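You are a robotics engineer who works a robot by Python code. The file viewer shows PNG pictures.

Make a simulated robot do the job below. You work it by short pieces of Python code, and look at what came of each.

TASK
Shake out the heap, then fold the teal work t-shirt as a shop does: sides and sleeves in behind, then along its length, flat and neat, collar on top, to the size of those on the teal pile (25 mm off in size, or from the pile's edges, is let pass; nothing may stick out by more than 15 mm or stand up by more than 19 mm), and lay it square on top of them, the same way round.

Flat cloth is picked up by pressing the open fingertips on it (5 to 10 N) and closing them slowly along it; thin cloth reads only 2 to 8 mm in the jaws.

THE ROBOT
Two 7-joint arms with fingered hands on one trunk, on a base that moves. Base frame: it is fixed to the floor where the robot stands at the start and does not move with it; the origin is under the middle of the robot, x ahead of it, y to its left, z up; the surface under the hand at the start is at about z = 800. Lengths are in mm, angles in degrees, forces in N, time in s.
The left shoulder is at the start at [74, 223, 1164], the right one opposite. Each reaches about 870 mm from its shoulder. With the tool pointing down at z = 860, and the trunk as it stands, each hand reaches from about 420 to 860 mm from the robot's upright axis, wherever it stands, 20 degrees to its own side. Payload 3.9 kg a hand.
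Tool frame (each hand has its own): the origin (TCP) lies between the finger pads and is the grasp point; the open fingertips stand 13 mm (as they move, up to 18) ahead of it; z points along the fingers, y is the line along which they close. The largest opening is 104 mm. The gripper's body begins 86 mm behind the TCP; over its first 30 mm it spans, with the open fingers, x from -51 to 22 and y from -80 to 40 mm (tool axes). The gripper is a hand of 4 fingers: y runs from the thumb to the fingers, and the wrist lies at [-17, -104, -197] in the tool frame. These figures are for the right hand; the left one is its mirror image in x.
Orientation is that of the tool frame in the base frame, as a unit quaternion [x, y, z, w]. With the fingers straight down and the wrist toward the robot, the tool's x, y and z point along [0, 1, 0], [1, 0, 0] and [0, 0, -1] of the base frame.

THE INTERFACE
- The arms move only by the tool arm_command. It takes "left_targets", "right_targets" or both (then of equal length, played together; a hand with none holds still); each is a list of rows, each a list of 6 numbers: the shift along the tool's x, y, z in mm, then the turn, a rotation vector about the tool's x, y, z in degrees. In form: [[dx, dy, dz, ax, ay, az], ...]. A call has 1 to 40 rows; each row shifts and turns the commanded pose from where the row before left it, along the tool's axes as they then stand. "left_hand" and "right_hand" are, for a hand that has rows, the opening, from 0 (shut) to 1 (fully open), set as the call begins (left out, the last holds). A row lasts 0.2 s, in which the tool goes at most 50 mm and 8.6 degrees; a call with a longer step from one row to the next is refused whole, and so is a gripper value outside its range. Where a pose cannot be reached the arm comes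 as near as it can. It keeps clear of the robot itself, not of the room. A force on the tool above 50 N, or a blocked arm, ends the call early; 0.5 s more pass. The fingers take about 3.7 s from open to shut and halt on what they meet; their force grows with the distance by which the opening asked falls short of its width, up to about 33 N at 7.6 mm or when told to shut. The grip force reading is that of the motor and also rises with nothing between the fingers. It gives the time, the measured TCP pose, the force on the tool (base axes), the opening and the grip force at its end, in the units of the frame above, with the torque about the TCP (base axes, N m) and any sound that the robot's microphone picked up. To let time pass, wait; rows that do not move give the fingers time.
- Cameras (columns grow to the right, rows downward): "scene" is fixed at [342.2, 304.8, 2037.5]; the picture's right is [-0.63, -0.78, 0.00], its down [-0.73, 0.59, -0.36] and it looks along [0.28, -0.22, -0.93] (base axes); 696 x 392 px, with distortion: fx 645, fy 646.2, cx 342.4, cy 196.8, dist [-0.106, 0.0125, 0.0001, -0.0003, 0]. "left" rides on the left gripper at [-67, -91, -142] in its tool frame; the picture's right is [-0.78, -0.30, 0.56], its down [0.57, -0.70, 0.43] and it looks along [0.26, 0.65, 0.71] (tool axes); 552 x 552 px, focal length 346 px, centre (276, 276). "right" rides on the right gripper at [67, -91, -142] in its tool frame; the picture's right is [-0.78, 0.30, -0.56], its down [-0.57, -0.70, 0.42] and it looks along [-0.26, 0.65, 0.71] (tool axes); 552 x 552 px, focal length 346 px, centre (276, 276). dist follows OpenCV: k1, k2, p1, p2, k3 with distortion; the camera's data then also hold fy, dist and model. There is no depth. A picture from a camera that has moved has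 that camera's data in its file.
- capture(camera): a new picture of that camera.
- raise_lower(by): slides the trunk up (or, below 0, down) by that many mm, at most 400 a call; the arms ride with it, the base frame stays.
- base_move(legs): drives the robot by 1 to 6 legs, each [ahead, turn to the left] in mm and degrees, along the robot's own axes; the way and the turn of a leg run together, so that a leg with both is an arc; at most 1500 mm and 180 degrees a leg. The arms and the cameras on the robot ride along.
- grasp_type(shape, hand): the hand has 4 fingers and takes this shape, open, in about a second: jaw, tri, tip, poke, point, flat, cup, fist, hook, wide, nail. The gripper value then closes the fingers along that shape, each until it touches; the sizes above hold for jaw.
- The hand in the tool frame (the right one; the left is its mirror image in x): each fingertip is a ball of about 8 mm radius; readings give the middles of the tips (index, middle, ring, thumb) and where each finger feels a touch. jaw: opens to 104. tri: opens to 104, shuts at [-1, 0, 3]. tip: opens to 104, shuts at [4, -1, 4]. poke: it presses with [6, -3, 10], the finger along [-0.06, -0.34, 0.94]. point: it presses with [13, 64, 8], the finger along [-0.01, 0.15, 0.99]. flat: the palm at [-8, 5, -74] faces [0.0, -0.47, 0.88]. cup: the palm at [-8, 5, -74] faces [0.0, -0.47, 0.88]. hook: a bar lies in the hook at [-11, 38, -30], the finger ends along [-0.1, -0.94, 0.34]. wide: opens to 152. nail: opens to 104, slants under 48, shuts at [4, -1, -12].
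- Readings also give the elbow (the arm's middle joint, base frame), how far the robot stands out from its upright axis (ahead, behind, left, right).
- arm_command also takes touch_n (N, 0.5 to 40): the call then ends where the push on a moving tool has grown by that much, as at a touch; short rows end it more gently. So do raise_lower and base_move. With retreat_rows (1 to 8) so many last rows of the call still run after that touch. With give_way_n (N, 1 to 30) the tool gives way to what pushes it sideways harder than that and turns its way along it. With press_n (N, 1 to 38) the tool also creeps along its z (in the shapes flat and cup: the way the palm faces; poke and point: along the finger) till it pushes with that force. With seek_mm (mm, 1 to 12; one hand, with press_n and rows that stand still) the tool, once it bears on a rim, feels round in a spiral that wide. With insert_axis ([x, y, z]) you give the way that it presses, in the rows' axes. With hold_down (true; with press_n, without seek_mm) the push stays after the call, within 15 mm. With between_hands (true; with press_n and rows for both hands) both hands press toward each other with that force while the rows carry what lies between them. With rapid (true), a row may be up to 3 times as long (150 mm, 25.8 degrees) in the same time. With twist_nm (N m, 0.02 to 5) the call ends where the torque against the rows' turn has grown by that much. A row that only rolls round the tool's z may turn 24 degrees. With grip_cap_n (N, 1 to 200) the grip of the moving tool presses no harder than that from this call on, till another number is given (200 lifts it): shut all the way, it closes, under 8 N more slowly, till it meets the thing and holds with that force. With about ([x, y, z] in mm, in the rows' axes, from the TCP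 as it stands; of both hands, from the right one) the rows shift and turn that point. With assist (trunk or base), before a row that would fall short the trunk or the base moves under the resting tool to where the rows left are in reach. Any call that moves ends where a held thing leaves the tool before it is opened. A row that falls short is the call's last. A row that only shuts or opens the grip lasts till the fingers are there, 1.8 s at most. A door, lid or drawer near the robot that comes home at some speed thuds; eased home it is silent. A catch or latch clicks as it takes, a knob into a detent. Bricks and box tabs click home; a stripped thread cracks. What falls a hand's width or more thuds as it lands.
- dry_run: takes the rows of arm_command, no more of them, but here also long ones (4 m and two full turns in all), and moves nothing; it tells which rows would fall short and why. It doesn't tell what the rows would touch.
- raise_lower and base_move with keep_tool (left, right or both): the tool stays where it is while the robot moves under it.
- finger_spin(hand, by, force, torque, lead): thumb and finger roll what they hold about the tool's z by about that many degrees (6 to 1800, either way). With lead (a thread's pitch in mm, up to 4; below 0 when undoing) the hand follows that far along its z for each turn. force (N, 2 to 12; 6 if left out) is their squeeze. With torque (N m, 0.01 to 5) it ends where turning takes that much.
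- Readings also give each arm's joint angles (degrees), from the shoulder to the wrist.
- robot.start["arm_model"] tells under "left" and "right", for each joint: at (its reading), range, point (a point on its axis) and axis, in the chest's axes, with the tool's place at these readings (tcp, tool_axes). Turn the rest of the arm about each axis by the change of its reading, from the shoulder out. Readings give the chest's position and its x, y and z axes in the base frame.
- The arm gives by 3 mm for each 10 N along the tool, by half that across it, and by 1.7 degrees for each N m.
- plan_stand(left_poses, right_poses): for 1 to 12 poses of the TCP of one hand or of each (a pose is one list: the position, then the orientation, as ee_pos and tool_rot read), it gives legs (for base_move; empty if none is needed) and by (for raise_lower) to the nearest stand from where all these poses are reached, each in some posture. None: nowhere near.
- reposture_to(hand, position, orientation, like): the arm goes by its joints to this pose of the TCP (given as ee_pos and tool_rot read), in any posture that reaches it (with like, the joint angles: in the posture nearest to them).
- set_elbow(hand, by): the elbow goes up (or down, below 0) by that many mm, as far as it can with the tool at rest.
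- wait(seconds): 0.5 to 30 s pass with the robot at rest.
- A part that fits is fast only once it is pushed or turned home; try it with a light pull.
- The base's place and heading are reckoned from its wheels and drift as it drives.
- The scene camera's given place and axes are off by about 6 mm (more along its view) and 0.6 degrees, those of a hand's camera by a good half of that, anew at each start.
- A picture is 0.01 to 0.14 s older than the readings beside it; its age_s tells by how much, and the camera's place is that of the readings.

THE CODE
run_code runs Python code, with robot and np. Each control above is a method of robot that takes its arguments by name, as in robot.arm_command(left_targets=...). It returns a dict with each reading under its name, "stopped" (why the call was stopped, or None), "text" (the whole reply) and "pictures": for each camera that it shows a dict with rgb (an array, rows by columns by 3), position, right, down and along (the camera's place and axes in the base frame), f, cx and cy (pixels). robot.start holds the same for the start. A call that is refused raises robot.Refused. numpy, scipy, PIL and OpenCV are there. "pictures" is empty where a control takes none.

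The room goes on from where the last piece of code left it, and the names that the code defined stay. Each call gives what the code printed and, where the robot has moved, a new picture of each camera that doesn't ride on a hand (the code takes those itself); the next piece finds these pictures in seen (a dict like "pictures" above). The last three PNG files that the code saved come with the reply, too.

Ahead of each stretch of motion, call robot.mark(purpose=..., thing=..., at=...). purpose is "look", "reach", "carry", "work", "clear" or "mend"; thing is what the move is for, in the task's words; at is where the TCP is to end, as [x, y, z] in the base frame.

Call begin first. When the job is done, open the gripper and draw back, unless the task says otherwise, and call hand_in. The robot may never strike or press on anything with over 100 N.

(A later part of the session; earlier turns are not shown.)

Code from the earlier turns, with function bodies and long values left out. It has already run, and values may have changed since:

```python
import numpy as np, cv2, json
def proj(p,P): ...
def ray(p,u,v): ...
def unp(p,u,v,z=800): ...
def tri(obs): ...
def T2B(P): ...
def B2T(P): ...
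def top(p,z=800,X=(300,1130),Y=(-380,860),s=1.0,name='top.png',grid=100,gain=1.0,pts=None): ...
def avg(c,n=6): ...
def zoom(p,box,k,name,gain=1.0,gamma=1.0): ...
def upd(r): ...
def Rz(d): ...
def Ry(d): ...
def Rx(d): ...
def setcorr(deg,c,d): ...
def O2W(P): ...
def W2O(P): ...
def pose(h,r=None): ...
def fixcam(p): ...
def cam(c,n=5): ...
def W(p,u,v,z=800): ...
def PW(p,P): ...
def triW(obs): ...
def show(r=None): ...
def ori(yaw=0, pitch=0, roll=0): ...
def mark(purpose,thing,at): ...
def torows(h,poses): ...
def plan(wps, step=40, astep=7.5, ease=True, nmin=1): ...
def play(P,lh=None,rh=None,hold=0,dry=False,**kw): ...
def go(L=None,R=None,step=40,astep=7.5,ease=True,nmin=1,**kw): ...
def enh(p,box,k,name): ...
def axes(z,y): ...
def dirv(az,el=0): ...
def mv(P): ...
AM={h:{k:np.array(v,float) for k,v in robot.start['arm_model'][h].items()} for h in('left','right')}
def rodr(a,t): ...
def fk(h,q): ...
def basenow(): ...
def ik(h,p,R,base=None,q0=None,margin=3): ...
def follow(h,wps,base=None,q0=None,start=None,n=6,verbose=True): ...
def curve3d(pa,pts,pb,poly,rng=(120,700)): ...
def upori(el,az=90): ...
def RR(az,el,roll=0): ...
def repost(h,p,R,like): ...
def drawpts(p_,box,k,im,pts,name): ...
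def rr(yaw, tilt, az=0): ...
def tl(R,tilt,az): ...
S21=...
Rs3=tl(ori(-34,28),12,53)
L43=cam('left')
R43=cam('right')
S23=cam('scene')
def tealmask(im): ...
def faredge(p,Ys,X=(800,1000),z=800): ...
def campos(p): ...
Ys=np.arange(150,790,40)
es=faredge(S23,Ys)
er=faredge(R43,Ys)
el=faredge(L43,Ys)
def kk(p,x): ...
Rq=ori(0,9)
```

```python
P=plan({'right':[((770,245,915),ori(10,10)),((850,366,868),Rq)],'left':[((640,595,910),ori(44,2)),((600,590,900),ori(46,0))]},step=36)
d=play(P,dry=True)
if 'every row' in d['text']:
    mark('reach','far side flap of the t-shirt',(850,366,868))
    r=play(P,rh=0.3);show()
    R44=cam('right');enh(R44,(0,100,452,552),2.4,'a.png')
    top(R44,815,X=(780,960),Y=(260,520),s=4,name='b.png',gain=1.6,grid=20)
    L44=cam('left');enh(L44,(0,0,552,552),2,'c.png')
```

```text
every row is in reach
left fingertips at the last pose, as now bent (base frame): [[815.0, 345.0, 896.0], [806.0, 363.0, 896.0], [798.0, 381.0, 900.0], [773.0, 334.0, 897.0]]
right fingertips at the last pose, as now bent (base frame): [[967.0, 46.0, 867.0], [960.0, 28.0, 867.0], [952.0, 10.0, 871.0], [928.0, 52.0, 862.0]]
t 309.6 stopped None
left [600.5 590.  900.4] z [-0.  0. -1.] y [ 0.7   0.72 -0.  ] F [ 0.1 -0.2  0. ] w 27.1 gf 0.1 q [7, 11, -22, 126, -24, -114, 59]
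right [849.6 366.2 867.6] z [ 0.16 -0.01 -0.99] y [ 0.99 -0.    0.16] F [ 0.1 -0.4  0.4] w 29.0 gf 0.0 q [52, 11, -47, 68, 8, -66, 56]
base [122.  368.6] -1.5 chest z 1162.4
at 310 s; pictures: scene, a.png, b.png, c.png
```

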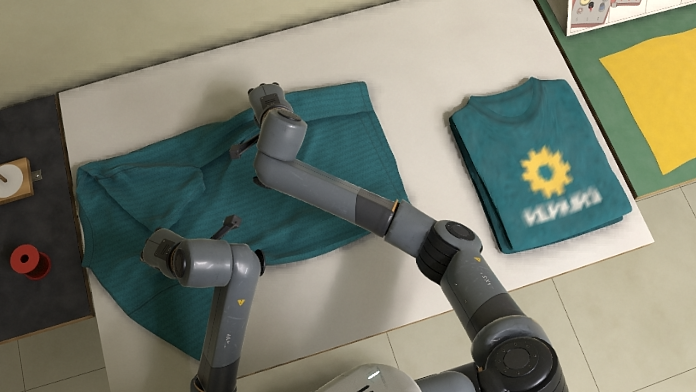

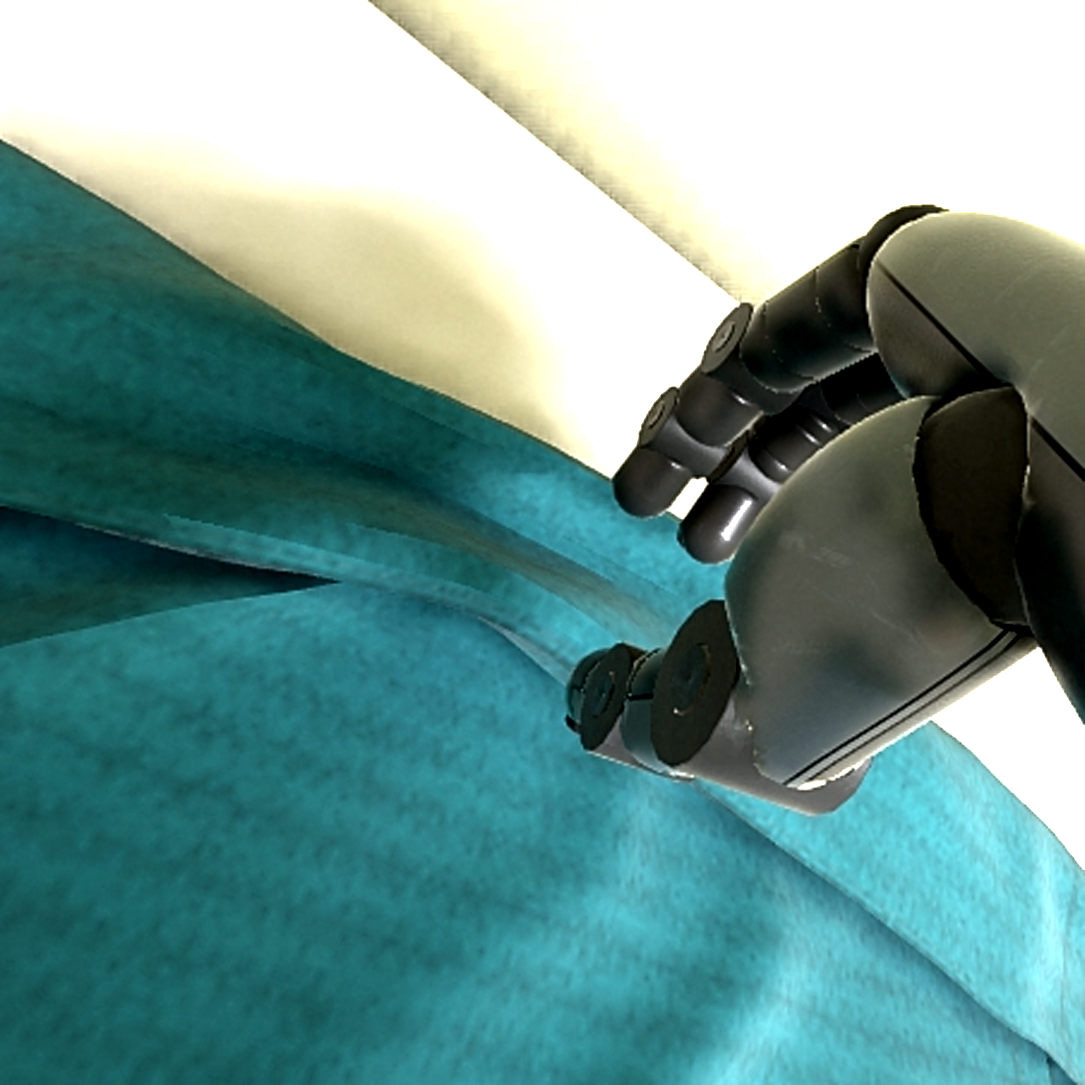

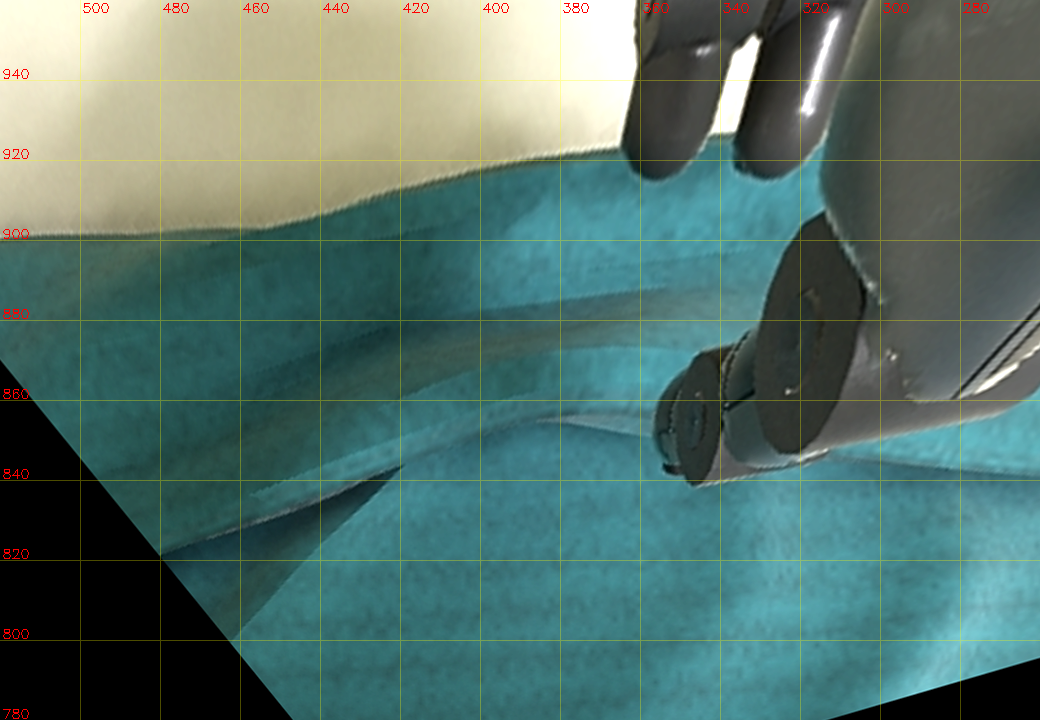

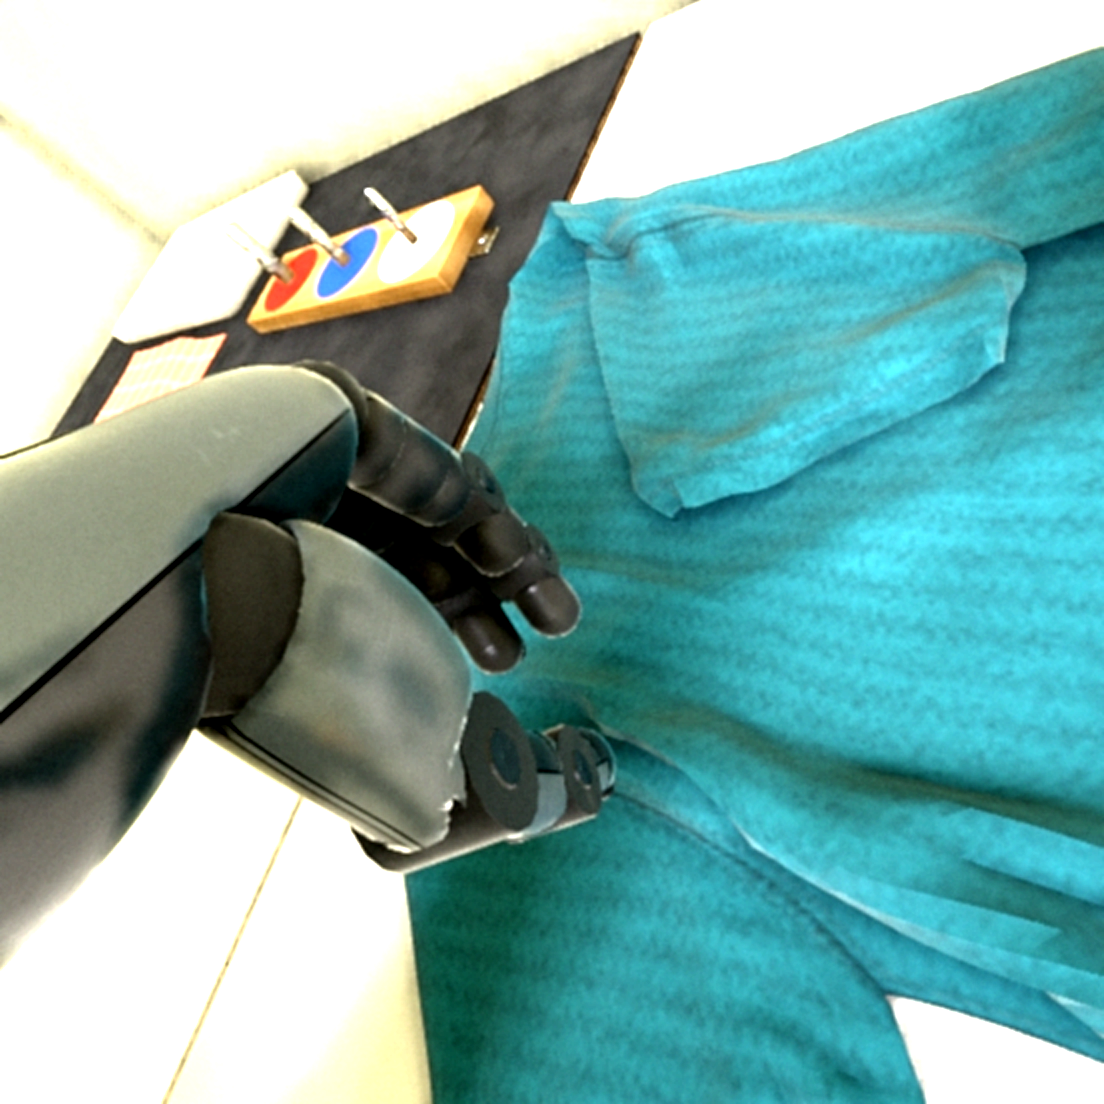

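```python
mark('work','far side flap of the t-shirt',(830,364,828))
r=go(R=[((856,364,845),Rq),((858,364,823),Rq)],step=14,touch_n=2.5)
p,R=pose('right')
r=play({'right':[(p+np.array([s*.5,0,-s*.4]),R) for s in (2,4,6,7,7,7)]},rh=0.0)
r=upd(robot.wait(seconds=0.5));show();print(r['right_fingertips'])
R45=cam('right');enh(R45,(100,200,380,480),4,'a.png')
if r['right_grip_force']>15:
    r=go(R=[((855,364,832),Rq),((832,364,832),ori(0,18))],step=9,astep=4);show()
    R46=cam('right');enh(R46,(0,100,452,552),2.4,'b.png')
    S24=cam('scene');top(S24,808,X=(680,1000),Y=(100,830),s=1.6,name='c.png',gain=1.6,grid=50);
```

```text
t 314.0 stopped None
left [600.6 590.3 900.4] z [-0.  0. -1.] y [ 0.7   0.72 -0.  ] F [-0.1 -0.1  0.2] w 27.1 gf 0.1 q [7, 11, -22, 126, -24, -114, 59]
right [861.6 364.5 820.4] z [ 0.15  0.01 -0.99] y [ 0.99 -0.    0.15] F [ 0.3 -0.1  1.3] w 0.0 gf 33.2 q [53, 11, -52, 59, 10, -57, 60]
base [122.1 368.6] -1.5 chest z 1161.5
[[6.2, 3.8, 4.6], [-11.4, 5.2, 4.1], [-29.0, 0.9, 1.1], [-0.8, -7.1, 3.2]]
t 315.5 stopped None
left [600.7 590.2 900.5] z [-0.  0. -1.] y [ 0.7   0.72 -0.  ] F [-0.1 -0.2  0.1] w 27.1 gf 0.1 q [7, 11, -22, 126, -24, -114, 59]
right [832.  363.  831.6] z [ 0.31  0.   -0.95] y [0.95 0.   0.31] F [0.6 0.  0.4] w 0.0 gf 32.7 q [44, 16, -54, 74, -5, -59, 68]
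base [122.1 368.6] -1.5 chest z 1161.5
at 316 s; pictures: scene, a.png, b.png, c.png
```

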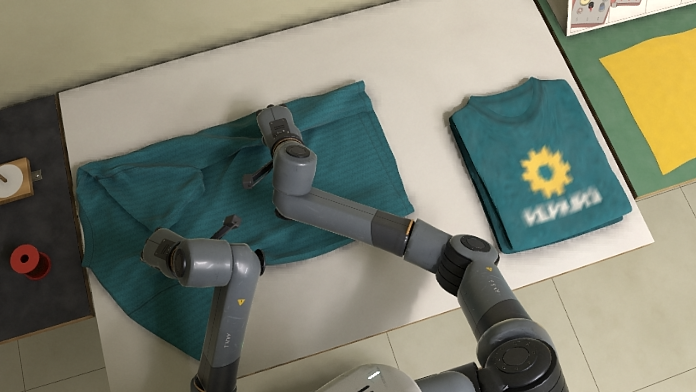

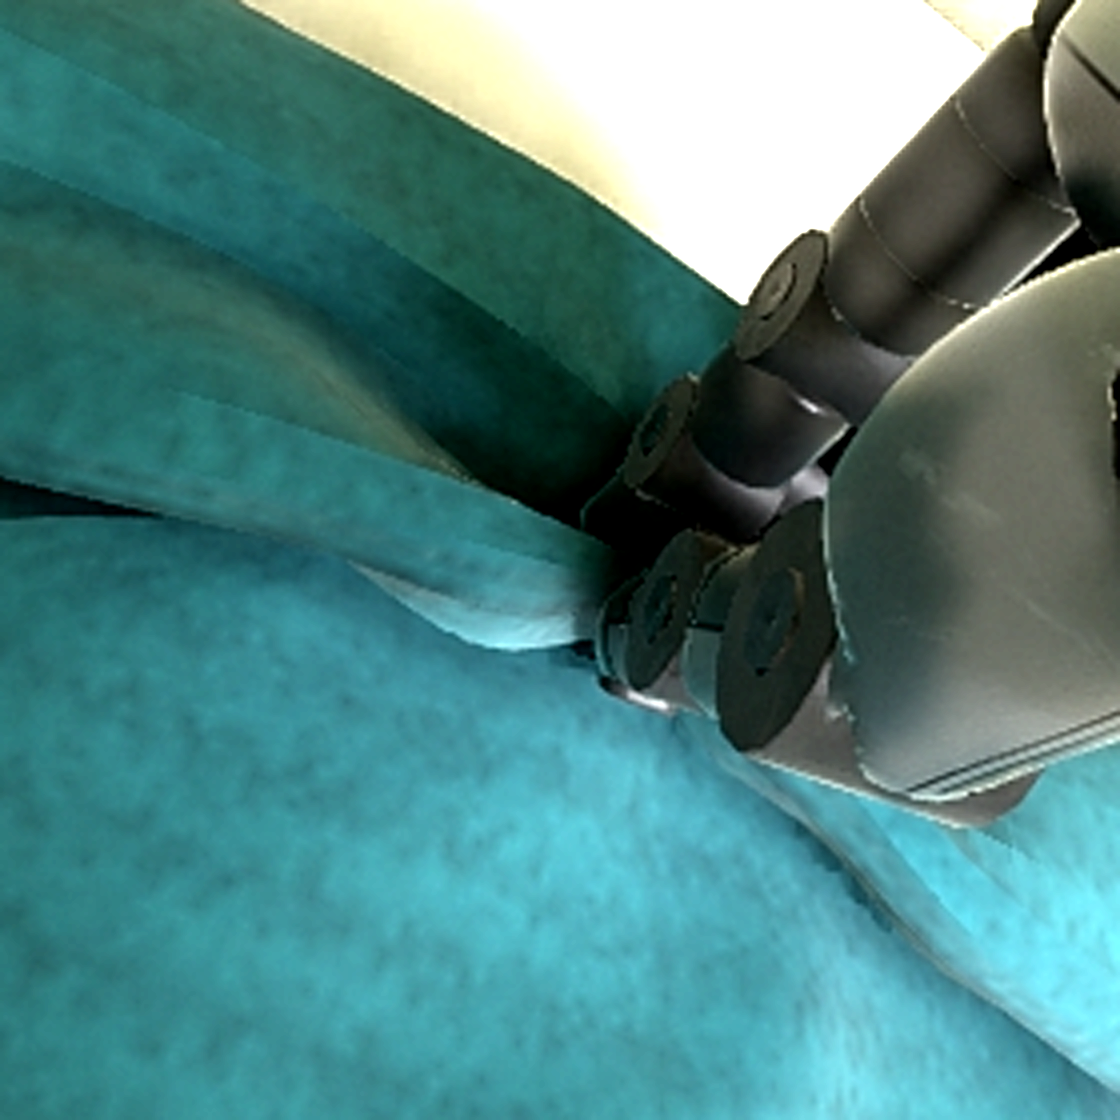

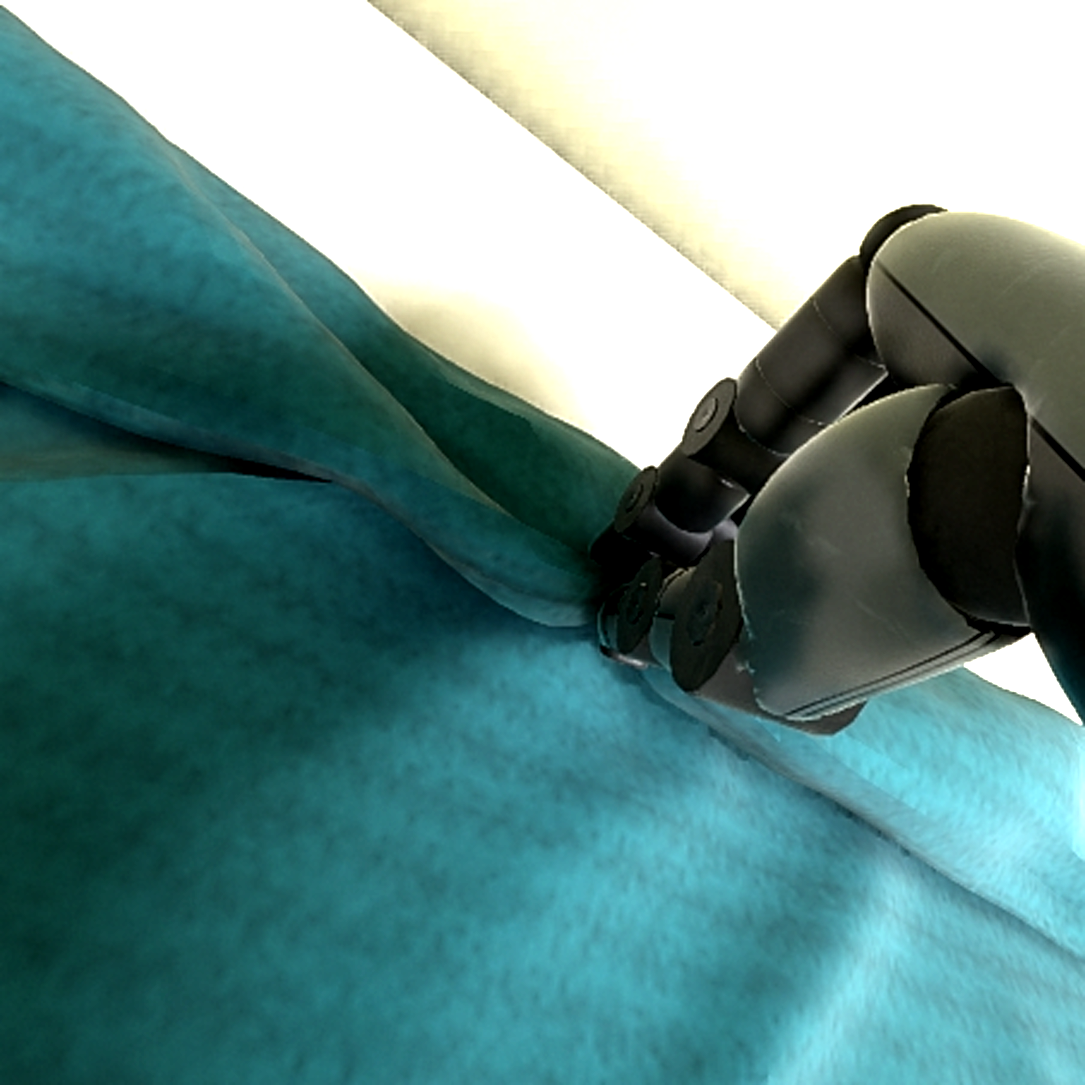

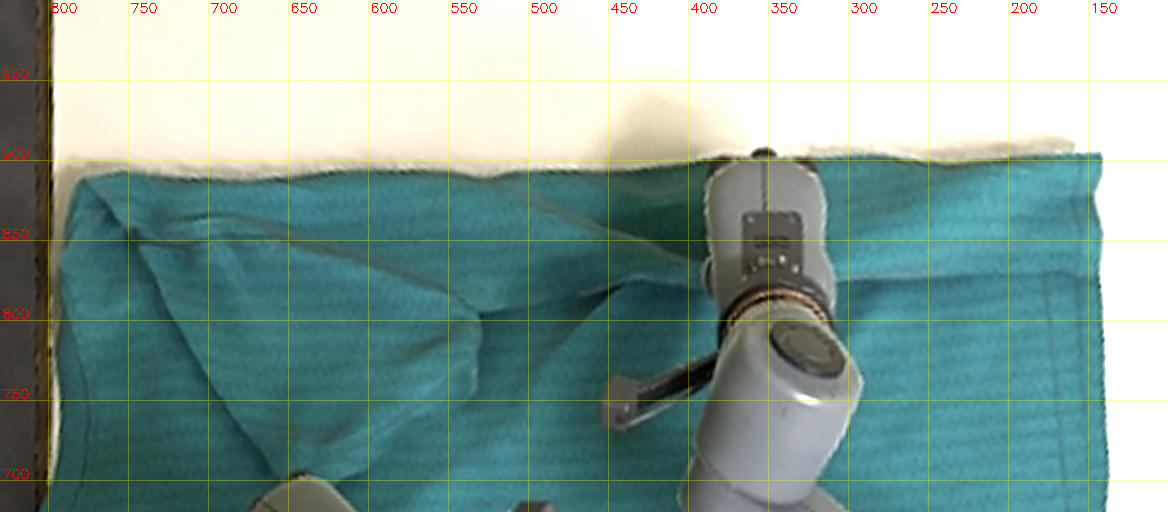

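```python
r=go(R=[((830,363,826),ori(0,26))],step=6,astep=4)
mark('clear','far side flap of the t-shirt',(720,170,900))
r=upd(robot.arm_command(right_targets=[[0]*6]*1,right_hand=0.28))
r=go(R=[((820,360,852),ori(0,24)),((775,270,900),ori(0,14)),((712,165,900),ori(0,8))],step=36)
mark('reach','near sleeve and hem of the t-shirt',(590,168,900))
r=upd(robot.base_move(legs=[[-125,0]]));r=upd(robot.wait(seconds=0.6));show()
R47=cam('right');enh(R47,(0,0,552,552),2,'a.png')
L47=cam('left');enh(L47,(0,0,552,552),2,'b.png')
S25=cam('scene');top(S25,805,X=(360,1000),Y=(80,830),s=1.6,name='c.png',gain=1.6,grid=50);
```

```text
t 322.3 stopped None
left [472.4 591.6 900.4] z [-0.  0. -1.] y [ 0.7   0.71 -0.  ] F [-0.4 -0.1 -0.1] w 27.1 gf 0.0 q [7, 11, -22, 126, -24, -114, 59]
right [581.2 165.  899.6] z [ 0.14  0.   -0.99] y [ 0.99 -0.01  0.14] F [ 0.3 -0.3  0.5] w 29.6 gf 0.1 q [22, 48, -33, 119, 20, -73, 51]
base [ -5.6 375.4] -1.7 chest z 1162.2
at 322 s; pictures: scene, a.png, b.png, c.png
```

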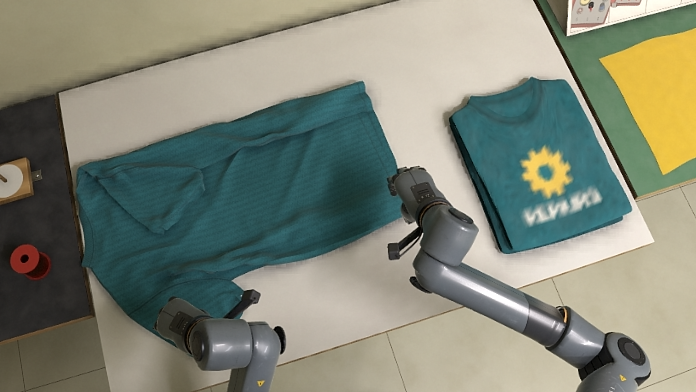

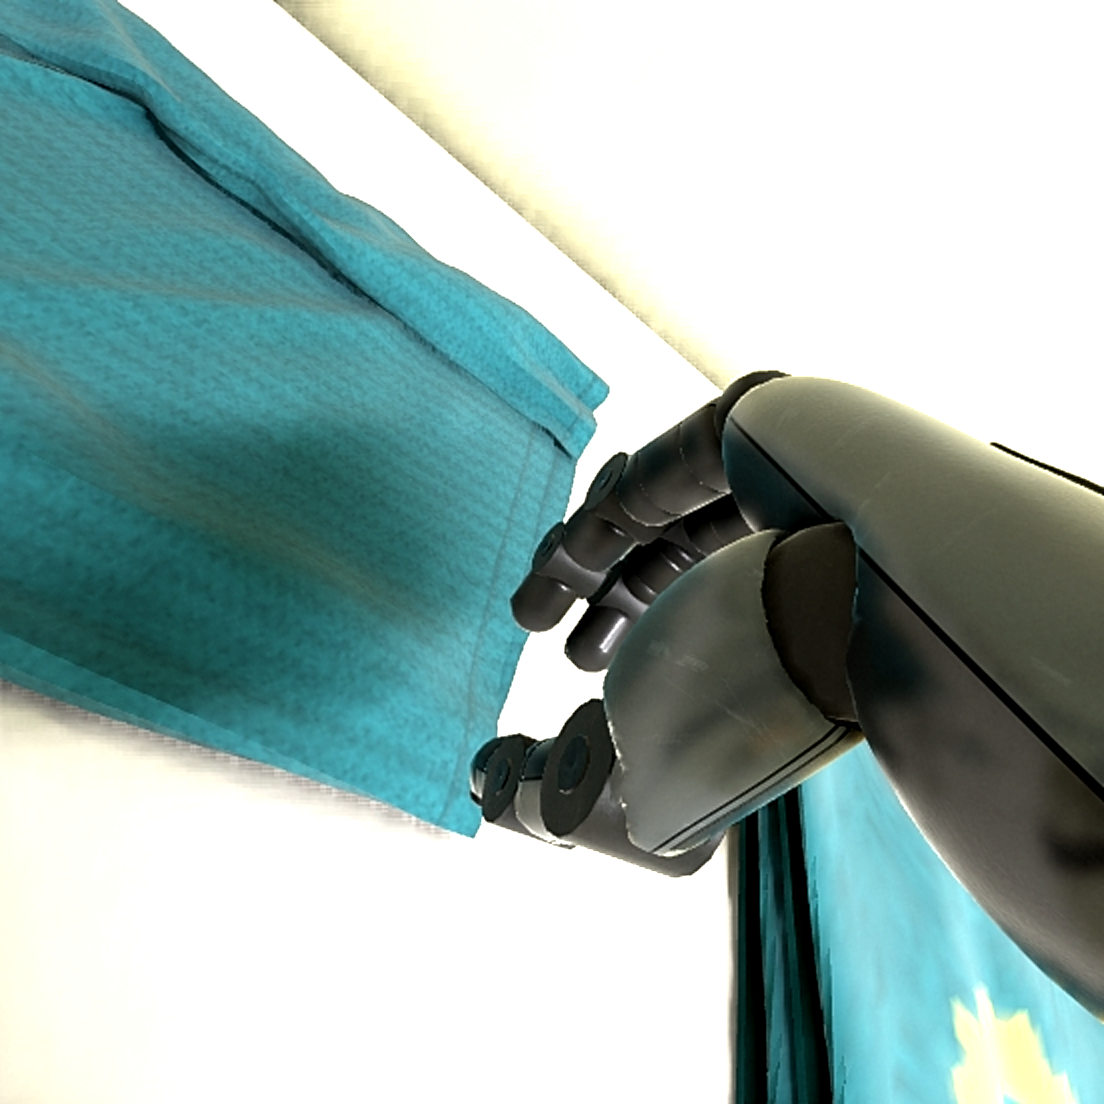

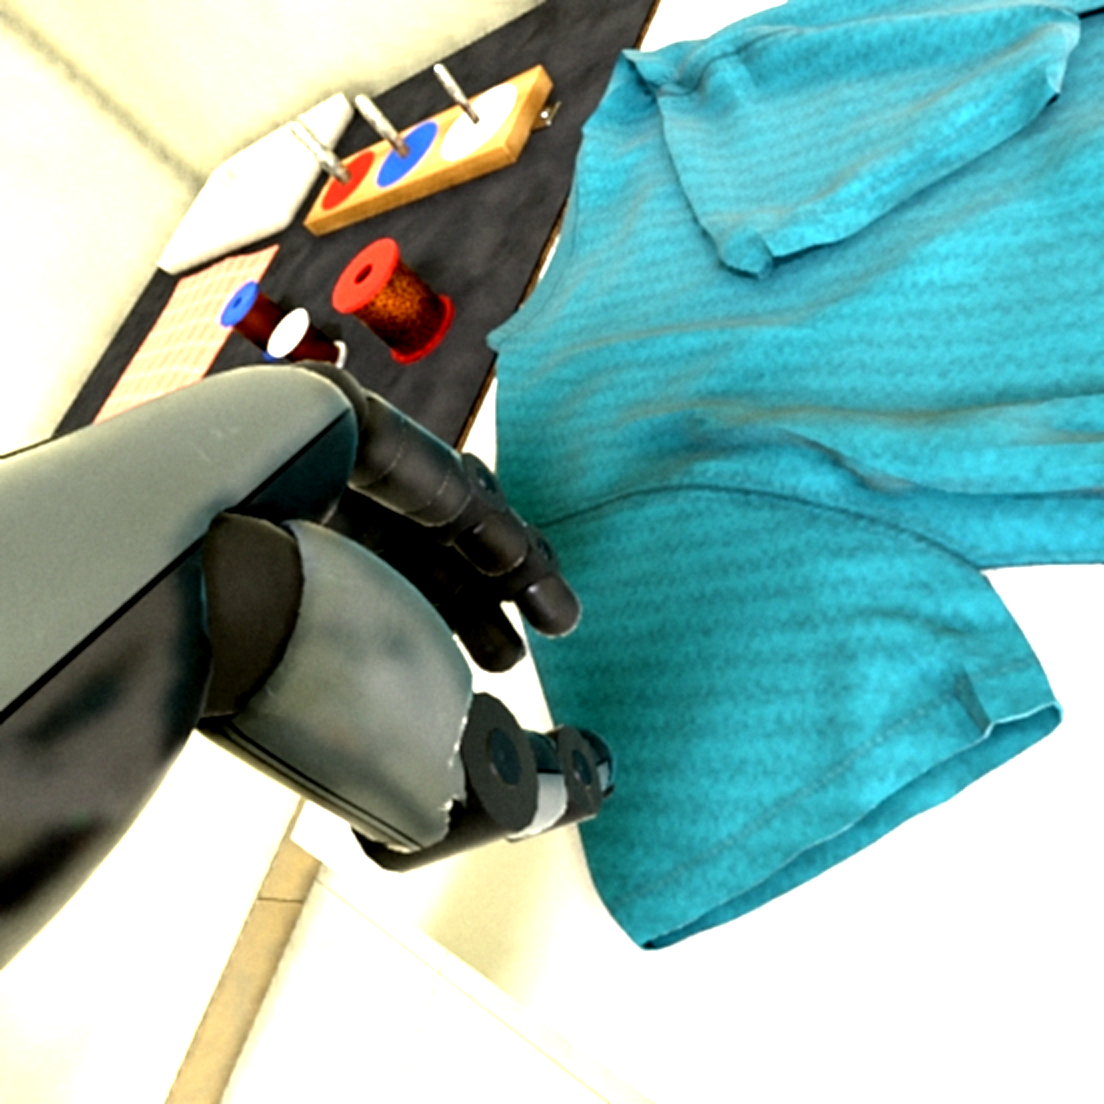

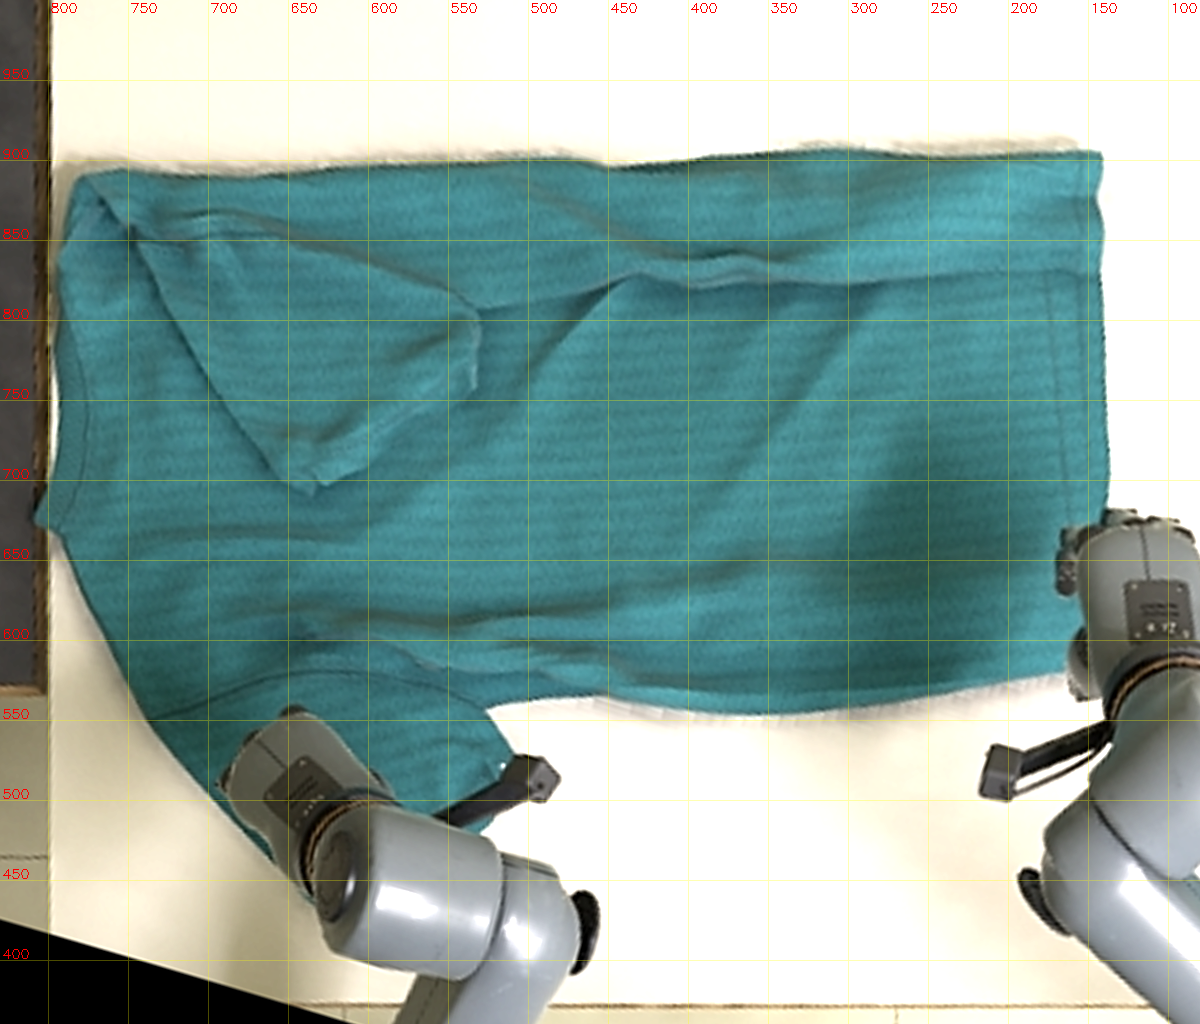

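```python
top(L47,806,X=(370,640),Y=(470,760),s=4,name='a.png',gain=1.3,grid=20)
top(R47,808,X=(520,700),Y=(100,320),s=5,name='b.png',gain=1.5,grid=20)
print('near edge',W(L47,335/2,880/2),W(L47,600/2,1075/2),'corner',W(L47,288/2,835/2))
print('tip',triW([(L47,648/2-.25,948/2-.25),(S21,*np.ravel(PW(S21,np.array([411.5,597,808.]))))]))
print('hem',triW([(R47,474/2-.25,836/2-.25),(R43,70/2-.25,953/2-.25)]))
print('armpit',triW([(L47,980/2-.25,570/2-.25),(L44,886/2-.25,993/2-.25)]))
Ys=np.arange(150,790,40);es=faredge(S25,Ys);er=faredge(R47,Ys)
for y,a,b in zip(Ys,es,er):
    if b==b:
        r_=(b-a)/(kk(R47,b)-kk(S25,a));print(y,a,b,round(r_),round(a-r_*kk(S25,a)))
    else: print(y,a)
print(AM['left']['range'])
```

```text
near edge [368.07563159 755.84582314 800.        ] [367.99137584 598.57751482 800.        ] corner [372.14663755 803.39611016 800.        ]
tip (array([410.9, 596.2, 802. ]), [array([-1.8, -3.5]), array([1.1, 0.5])])
hem (array([582.4, 132.7, 810.6]), [array([-0. , -0.1]), array([-0.1,  0.1])])
armpit (array([557.8, 520.5, 805. ]), [array([-0.5, -0.1]), array([0.6, 0.3])])
150 907.5 946.0 14 897
190 905.0 951.5 17 893
230 902.5 945.5 16 891
270 904.5 930.0 10 897
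310 909.0 927.5 7 904
350 906.5 911.0 2 905
390 903.5 916.5 5 900
430 899.0 918.5 8 893
470 901.5 922.5 8 896
510 902.0
550 899.5
590 898.5
630 895.5
670 892.0
710 892.0
750 895.5
[[ -66.  170.]
 [ -23.  147.]
 [-147.  147.]
 [   2.  144.]
 [-164.  164.]
 [-115.  115.]
 [-172.  172.]]
at 322 s; pictures: a.png, b.png
```

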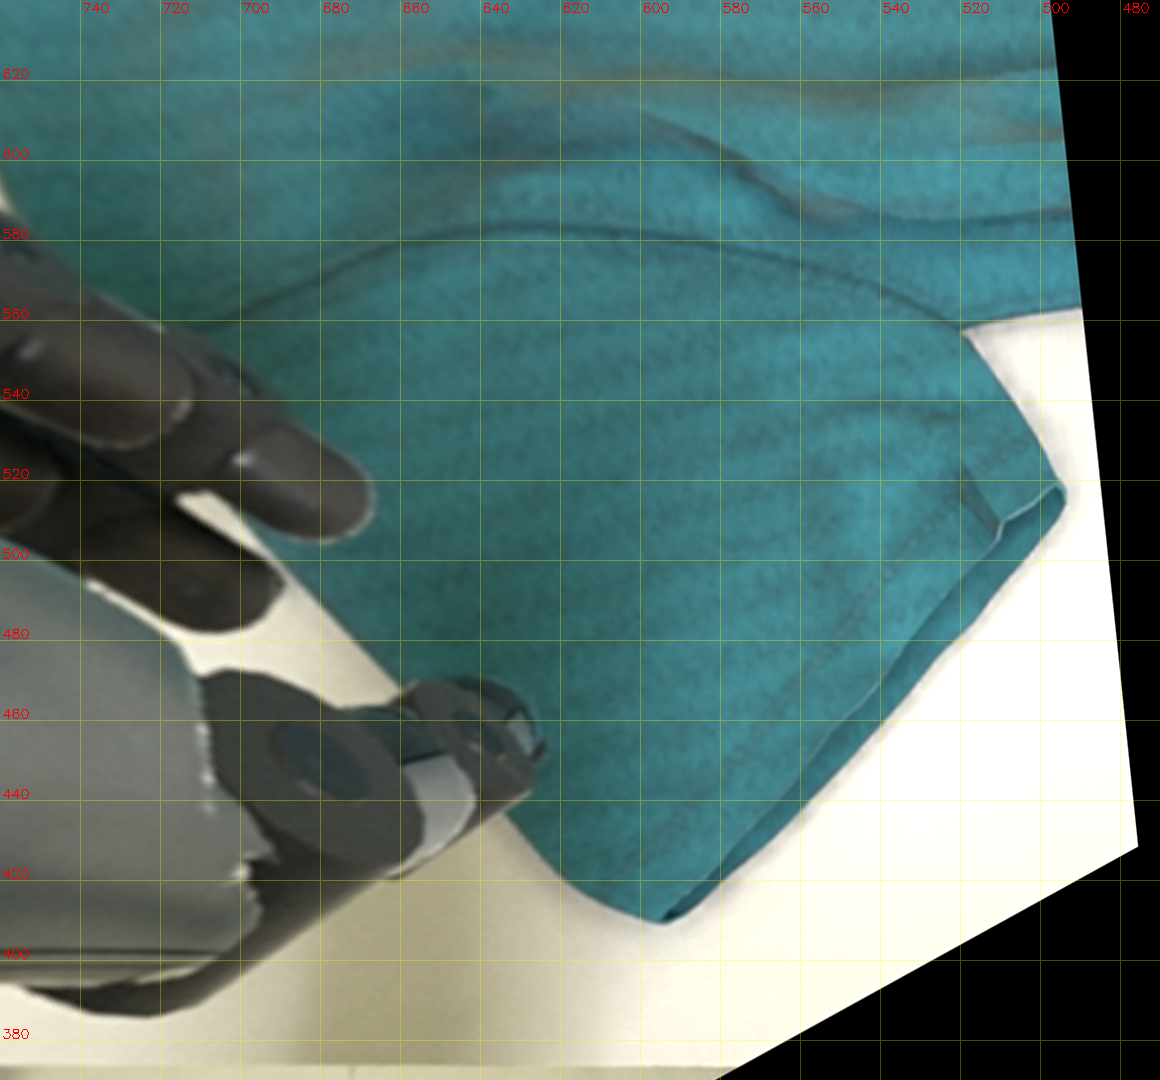

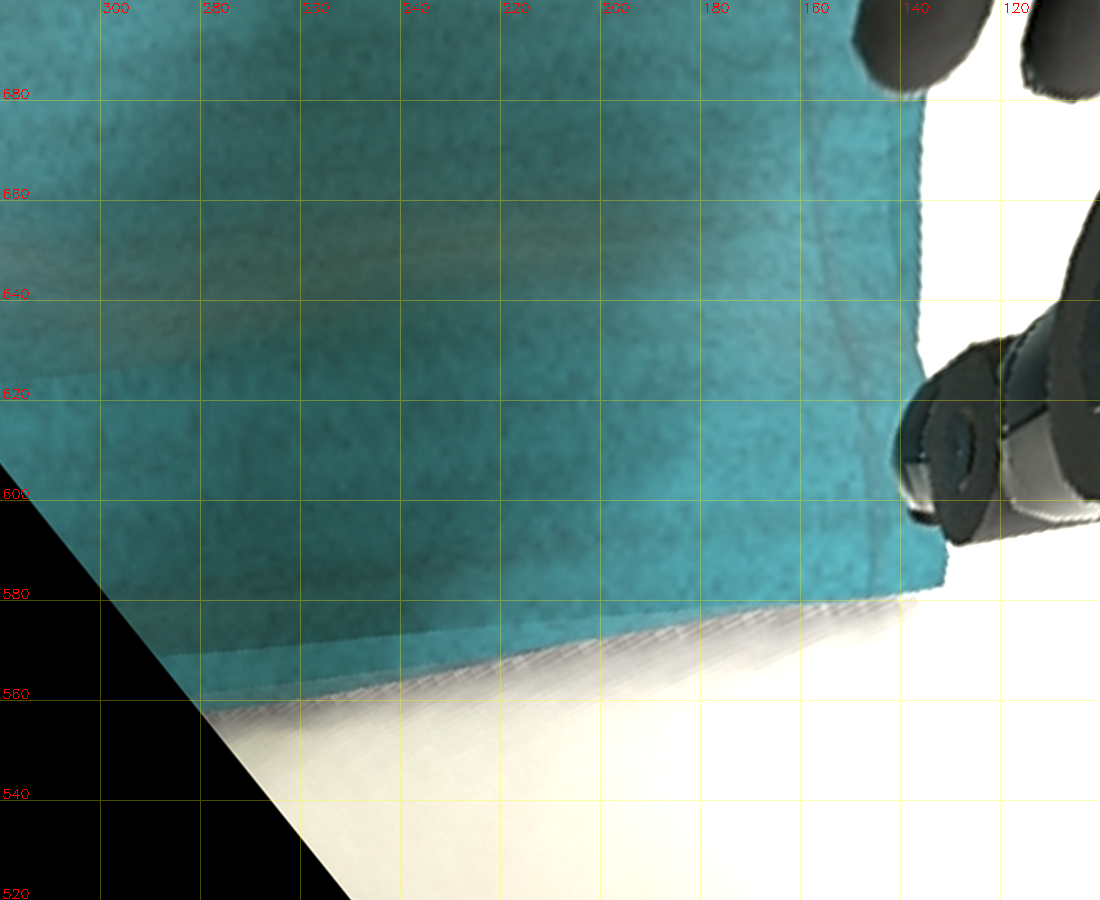

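```python
RL=ori(-45,4);RR=ori(0,4)
wl=[((500,600,880),ori(0,2)),((440,616,845),ori(-40,4)),((430,618,815),RL)]
qL,_=follow('left',wl)
wr=[((579,166,880),ori(0,6)),((575,168,845),RR),((574,168,820),RR)]
qR,_=follow('right',wr)
wl2=[((425,618,850),ori(-42,6)),((470,620,935),ori(-28,8)),((545,622,990),ori(-12,8)),((615,624,1000),ori(0,8))]
qL2,_=follow('left',wl2,q0=qL,start=(np.array(wl[-1][0]),RL))
b=basenow();b2=(b[0]+140,b[1]-4,b[2],b[3])
print('base fwd')
wl3=[((615,624,1000),ori(0,8)),((690,626,975),ori(16,2)),((750,628,910),ori(32,-6)),((780,630,830),ori(45,-14))]
follow('left',wl3,b2,q0=qL2,start=(np.array(wl2[-1][0]),wl2[-1][1]))
follow('right',[((620,160,850),ori(0,0)),((660,160,825),ori(0,-20))],b2,q0=qR,start=(np.array([620,160,850.]),RR))
b2=(b[0]+90,b[1]-3,b[2],b[3]);print('90')
follow('left',wl3,b2,q0=qL2,start=(np.array(wl2[-1][0]),wl2[-1][1]))
follow('right',[((620,160,850),ori(0,0)),((660,160,825),ori(0,-20))],b2,q0=qR,start=(np.array([620,160,850.]),RR))
print('0')
follow('left',wl3,b,q0=qL2,start=(np.array(wl2[-1][0]),wl2[-1][1]))
follow('right',[((620,160,850),ori(0,0)),((660,160,825),ori(0,-20))],b,q0=qR,start=(np.array([620,160,850.]),RR));
```

```text
left [500. 600. 880.] err 0/0 [  0  23 -12 131   8 -88  25] elb [102. 703. 894.] wr [ 389.  617. 1073.]
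left [440. 616. 845.] err 0/0 [-14  34   1 136  49 -75 -16] elb [ 31. 759. 924.] wr [ 360.  705. 1034.]
left [430. 618. 815.] err 0/0 [-17  34   1 133  52 -72 -24] elb [ 18. 759. 927.] wr [ 358.  713. 1004.]
right [579. 166. 880.] err 0/0 [ 22  48 -34 118  21 -72  50] elb [178. -49. 985.] wr [ 455.  149. 1065.]
right [575. 168. 845.] err 0/0 [ 21  47 -36 115  19 -70  51] elb [173. -44. 976.] wr [ 457.  151. 1034.]
right [574. 168. 820.] err 0/0 [ 19  46 -38 112  17 -67  51] elb [167. -40. 970.] wr [ 456.  151. 1009.]
left [425. 618. 850.] err 0/0 [-18  34   4 138  53 -74 -20] elb [ 11. 758. 928.] wr [ 344.  714. 1035.]
left [470. 620. 935.] err 0/0 [ -6  35   5 141  45 -82   1] elb [ 75. 763. 924.] wr [ 362.  696. 1115.]
left [545. 622. 990.] err 0/0 [ 13  37  -1 131  34 -90  20] elb [171. 761. 943.] wr [ 420.  666. 1170.]
left [ 615.  624. 1000.] err 0/0 [ 25  35  -9 117  24 -90  29] elb [229. 744. 964.] wr [ 484.  641. 1180.]
base fwd
left [ 615.  624. 1000.] err 0/0 [  14   -3    4  141   -4 -109   -2] elb [309. 572. 888.] wr [ 484.  641. 1180.]
left [690. 626. 975.] err 0/0 [  23   -2    3  120  -15 -105   13] elb [354. 571. 907.] wr [ 578.  611. 1168.]
left [750. 628. 910.] err 0/0 [  30   -2    6   97  -21 -100   29] elb [384. 564. 926.] wr [ 670.  598. 1116.]
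left [780. 630. 830.] err 0/0 [ 35  -2  10  77 -21 -94  44] elb [404. 561. 940.] wr [ 730.  604. 1046.]
right [620. 160. 850.] err 0/0 [  8  54 -33 132  19 -76  54] elb [252. -78. 984.] wr [ 515.  143. 1047.]
right [660. 160. 825.] err 0/0 [ 26  47 -36 112  42 -88  46] elb [338. -45. 989.] wr [ 629.  143. 1045.]
90
left [ 615.  624. 1000.] err 0/0 [ 12  36  -4 136  24 -96  31] elb [257. 755. 940.] wr [ 484.  641. 1180.]
left [690. 626. 975.] err 0/0 [  26   34  -13  115   16 -100   43] elb [324. 730. 960.] wr [ 578.  611. 1168.]
left [750. 628. 910.] err 0/0 [ 36  28 -18  90  12 -97  55] elb [366. 692. 974.] wr [ 670.  598. 1116.]
left [780. 630. 830.] err 0/0 [ 42  22 -19  67  13 -91  64] elb [391. 658. 985.] wr [ 730.  604. 1046.]
right [620. 160. 850.] err 0/0 [ 16  50 -34 123  23 -75  51] elb [240. -63. 982.] wr [ 515.  143. 1047.]
right [660. 160. 825.] err 0/0 [ 34  43 -37 100  43 -86  42] elb [323. -23. 997.] wr [ 629.  143. 1045.]
0
left [ 615.  624. 1000.] err 0/0 [ 25  35  -9 117  24 -90  29] elb [229. 744. 964.] wr [ 484.  641. 1180.]
left [690. 626. 975.] err 0/0 [ 40  31 -16  93  17 -91  41] elb [290. 706. 995.] wr [ 578.  611. 1168.]
left [750. 628. 910.] err 0/0 [ 53  24 -21  60  14 -85  52] elb [ 336.  653. 1032.] wr [ 670.  598. 1116.]
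left [780. 630. 830.] err 7/7 [ 79  22 -98  21  89 -60  67] elb [ 375.  597. 1118.] wr [ 721.  604. 1046.]
right [620. 160. 850.] err 0/0 [ 30  44 -37 104  28 -71  46] elb [216. -28. 990.] wr [ 515.  143. 1047.]
right [660. 160. 825.] err 0/0 [ 49  34 -41  73  46 -80  33] elb [ 296.   32. 1026.] wr [ 629.  143. 1045.]
at 322 s; pictures: none, as the robot has not moved
```

```python
P=plan({'left':[((492,602,872),ori(0,2)),((446,614,840),ori(-38,4)),((430,618,820),RL)],'right':[((579,166,875),ori(0,6)),((576,168,845),RR),((574,168,826),RR)]},step=25,astep=8)
d=play(P,dry=True)
if 'every row' in d['text']:
    mark('reach','near sleeve and hem of the t-shirt',(430,618,812))
    r=play(P,lh=0.29,rh=0.29);show()
    L48=cam('left');enh(L48,(200,200,520,520),3.4,'a.png')
    R48=cam('right');enh(R48,(80,200,400,520),3.4,'b.png')
```

```text
every row is in reach
left fingertips at the last pose, as now bent (base frame): [[643.0, 407.0, 818.0], [661.0, 415.0, 818.0], [679.0, 424.0, 822.0], [632.0, 449.0, 816.0]]
right fingertips at the last pose, as now bent (base frame): [[642.0, -41.0, 824.0], [634.0, -60.0, 824.0], [626.0, -78.0, 827.0], [596.0, -33.0, 822.0]]
t 325.4 stopped None
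left [429.6 617.9 820.5] z [ 0.05 -0.05 -1.  ] y [ 0.71 -0.7   0.07] F [-0.3 -0.1  0.1] w 30.7 gf 0.1 q [-17, 35, 2, 134, 53, -72, -23]
right [573.4 168.  825.7] z [ 0.07  0.   -1.  ] y [1.   0.   0.07] F [ 0.1 -0.4  0.2] w 30.0 gf 0.0 q [19, 45, -38, 113, 17, -68, 51]
base [ -5.6 375.4] -1.7 chest z 1162.2
at 325 s; pictures: scene, a.png, b.png
```

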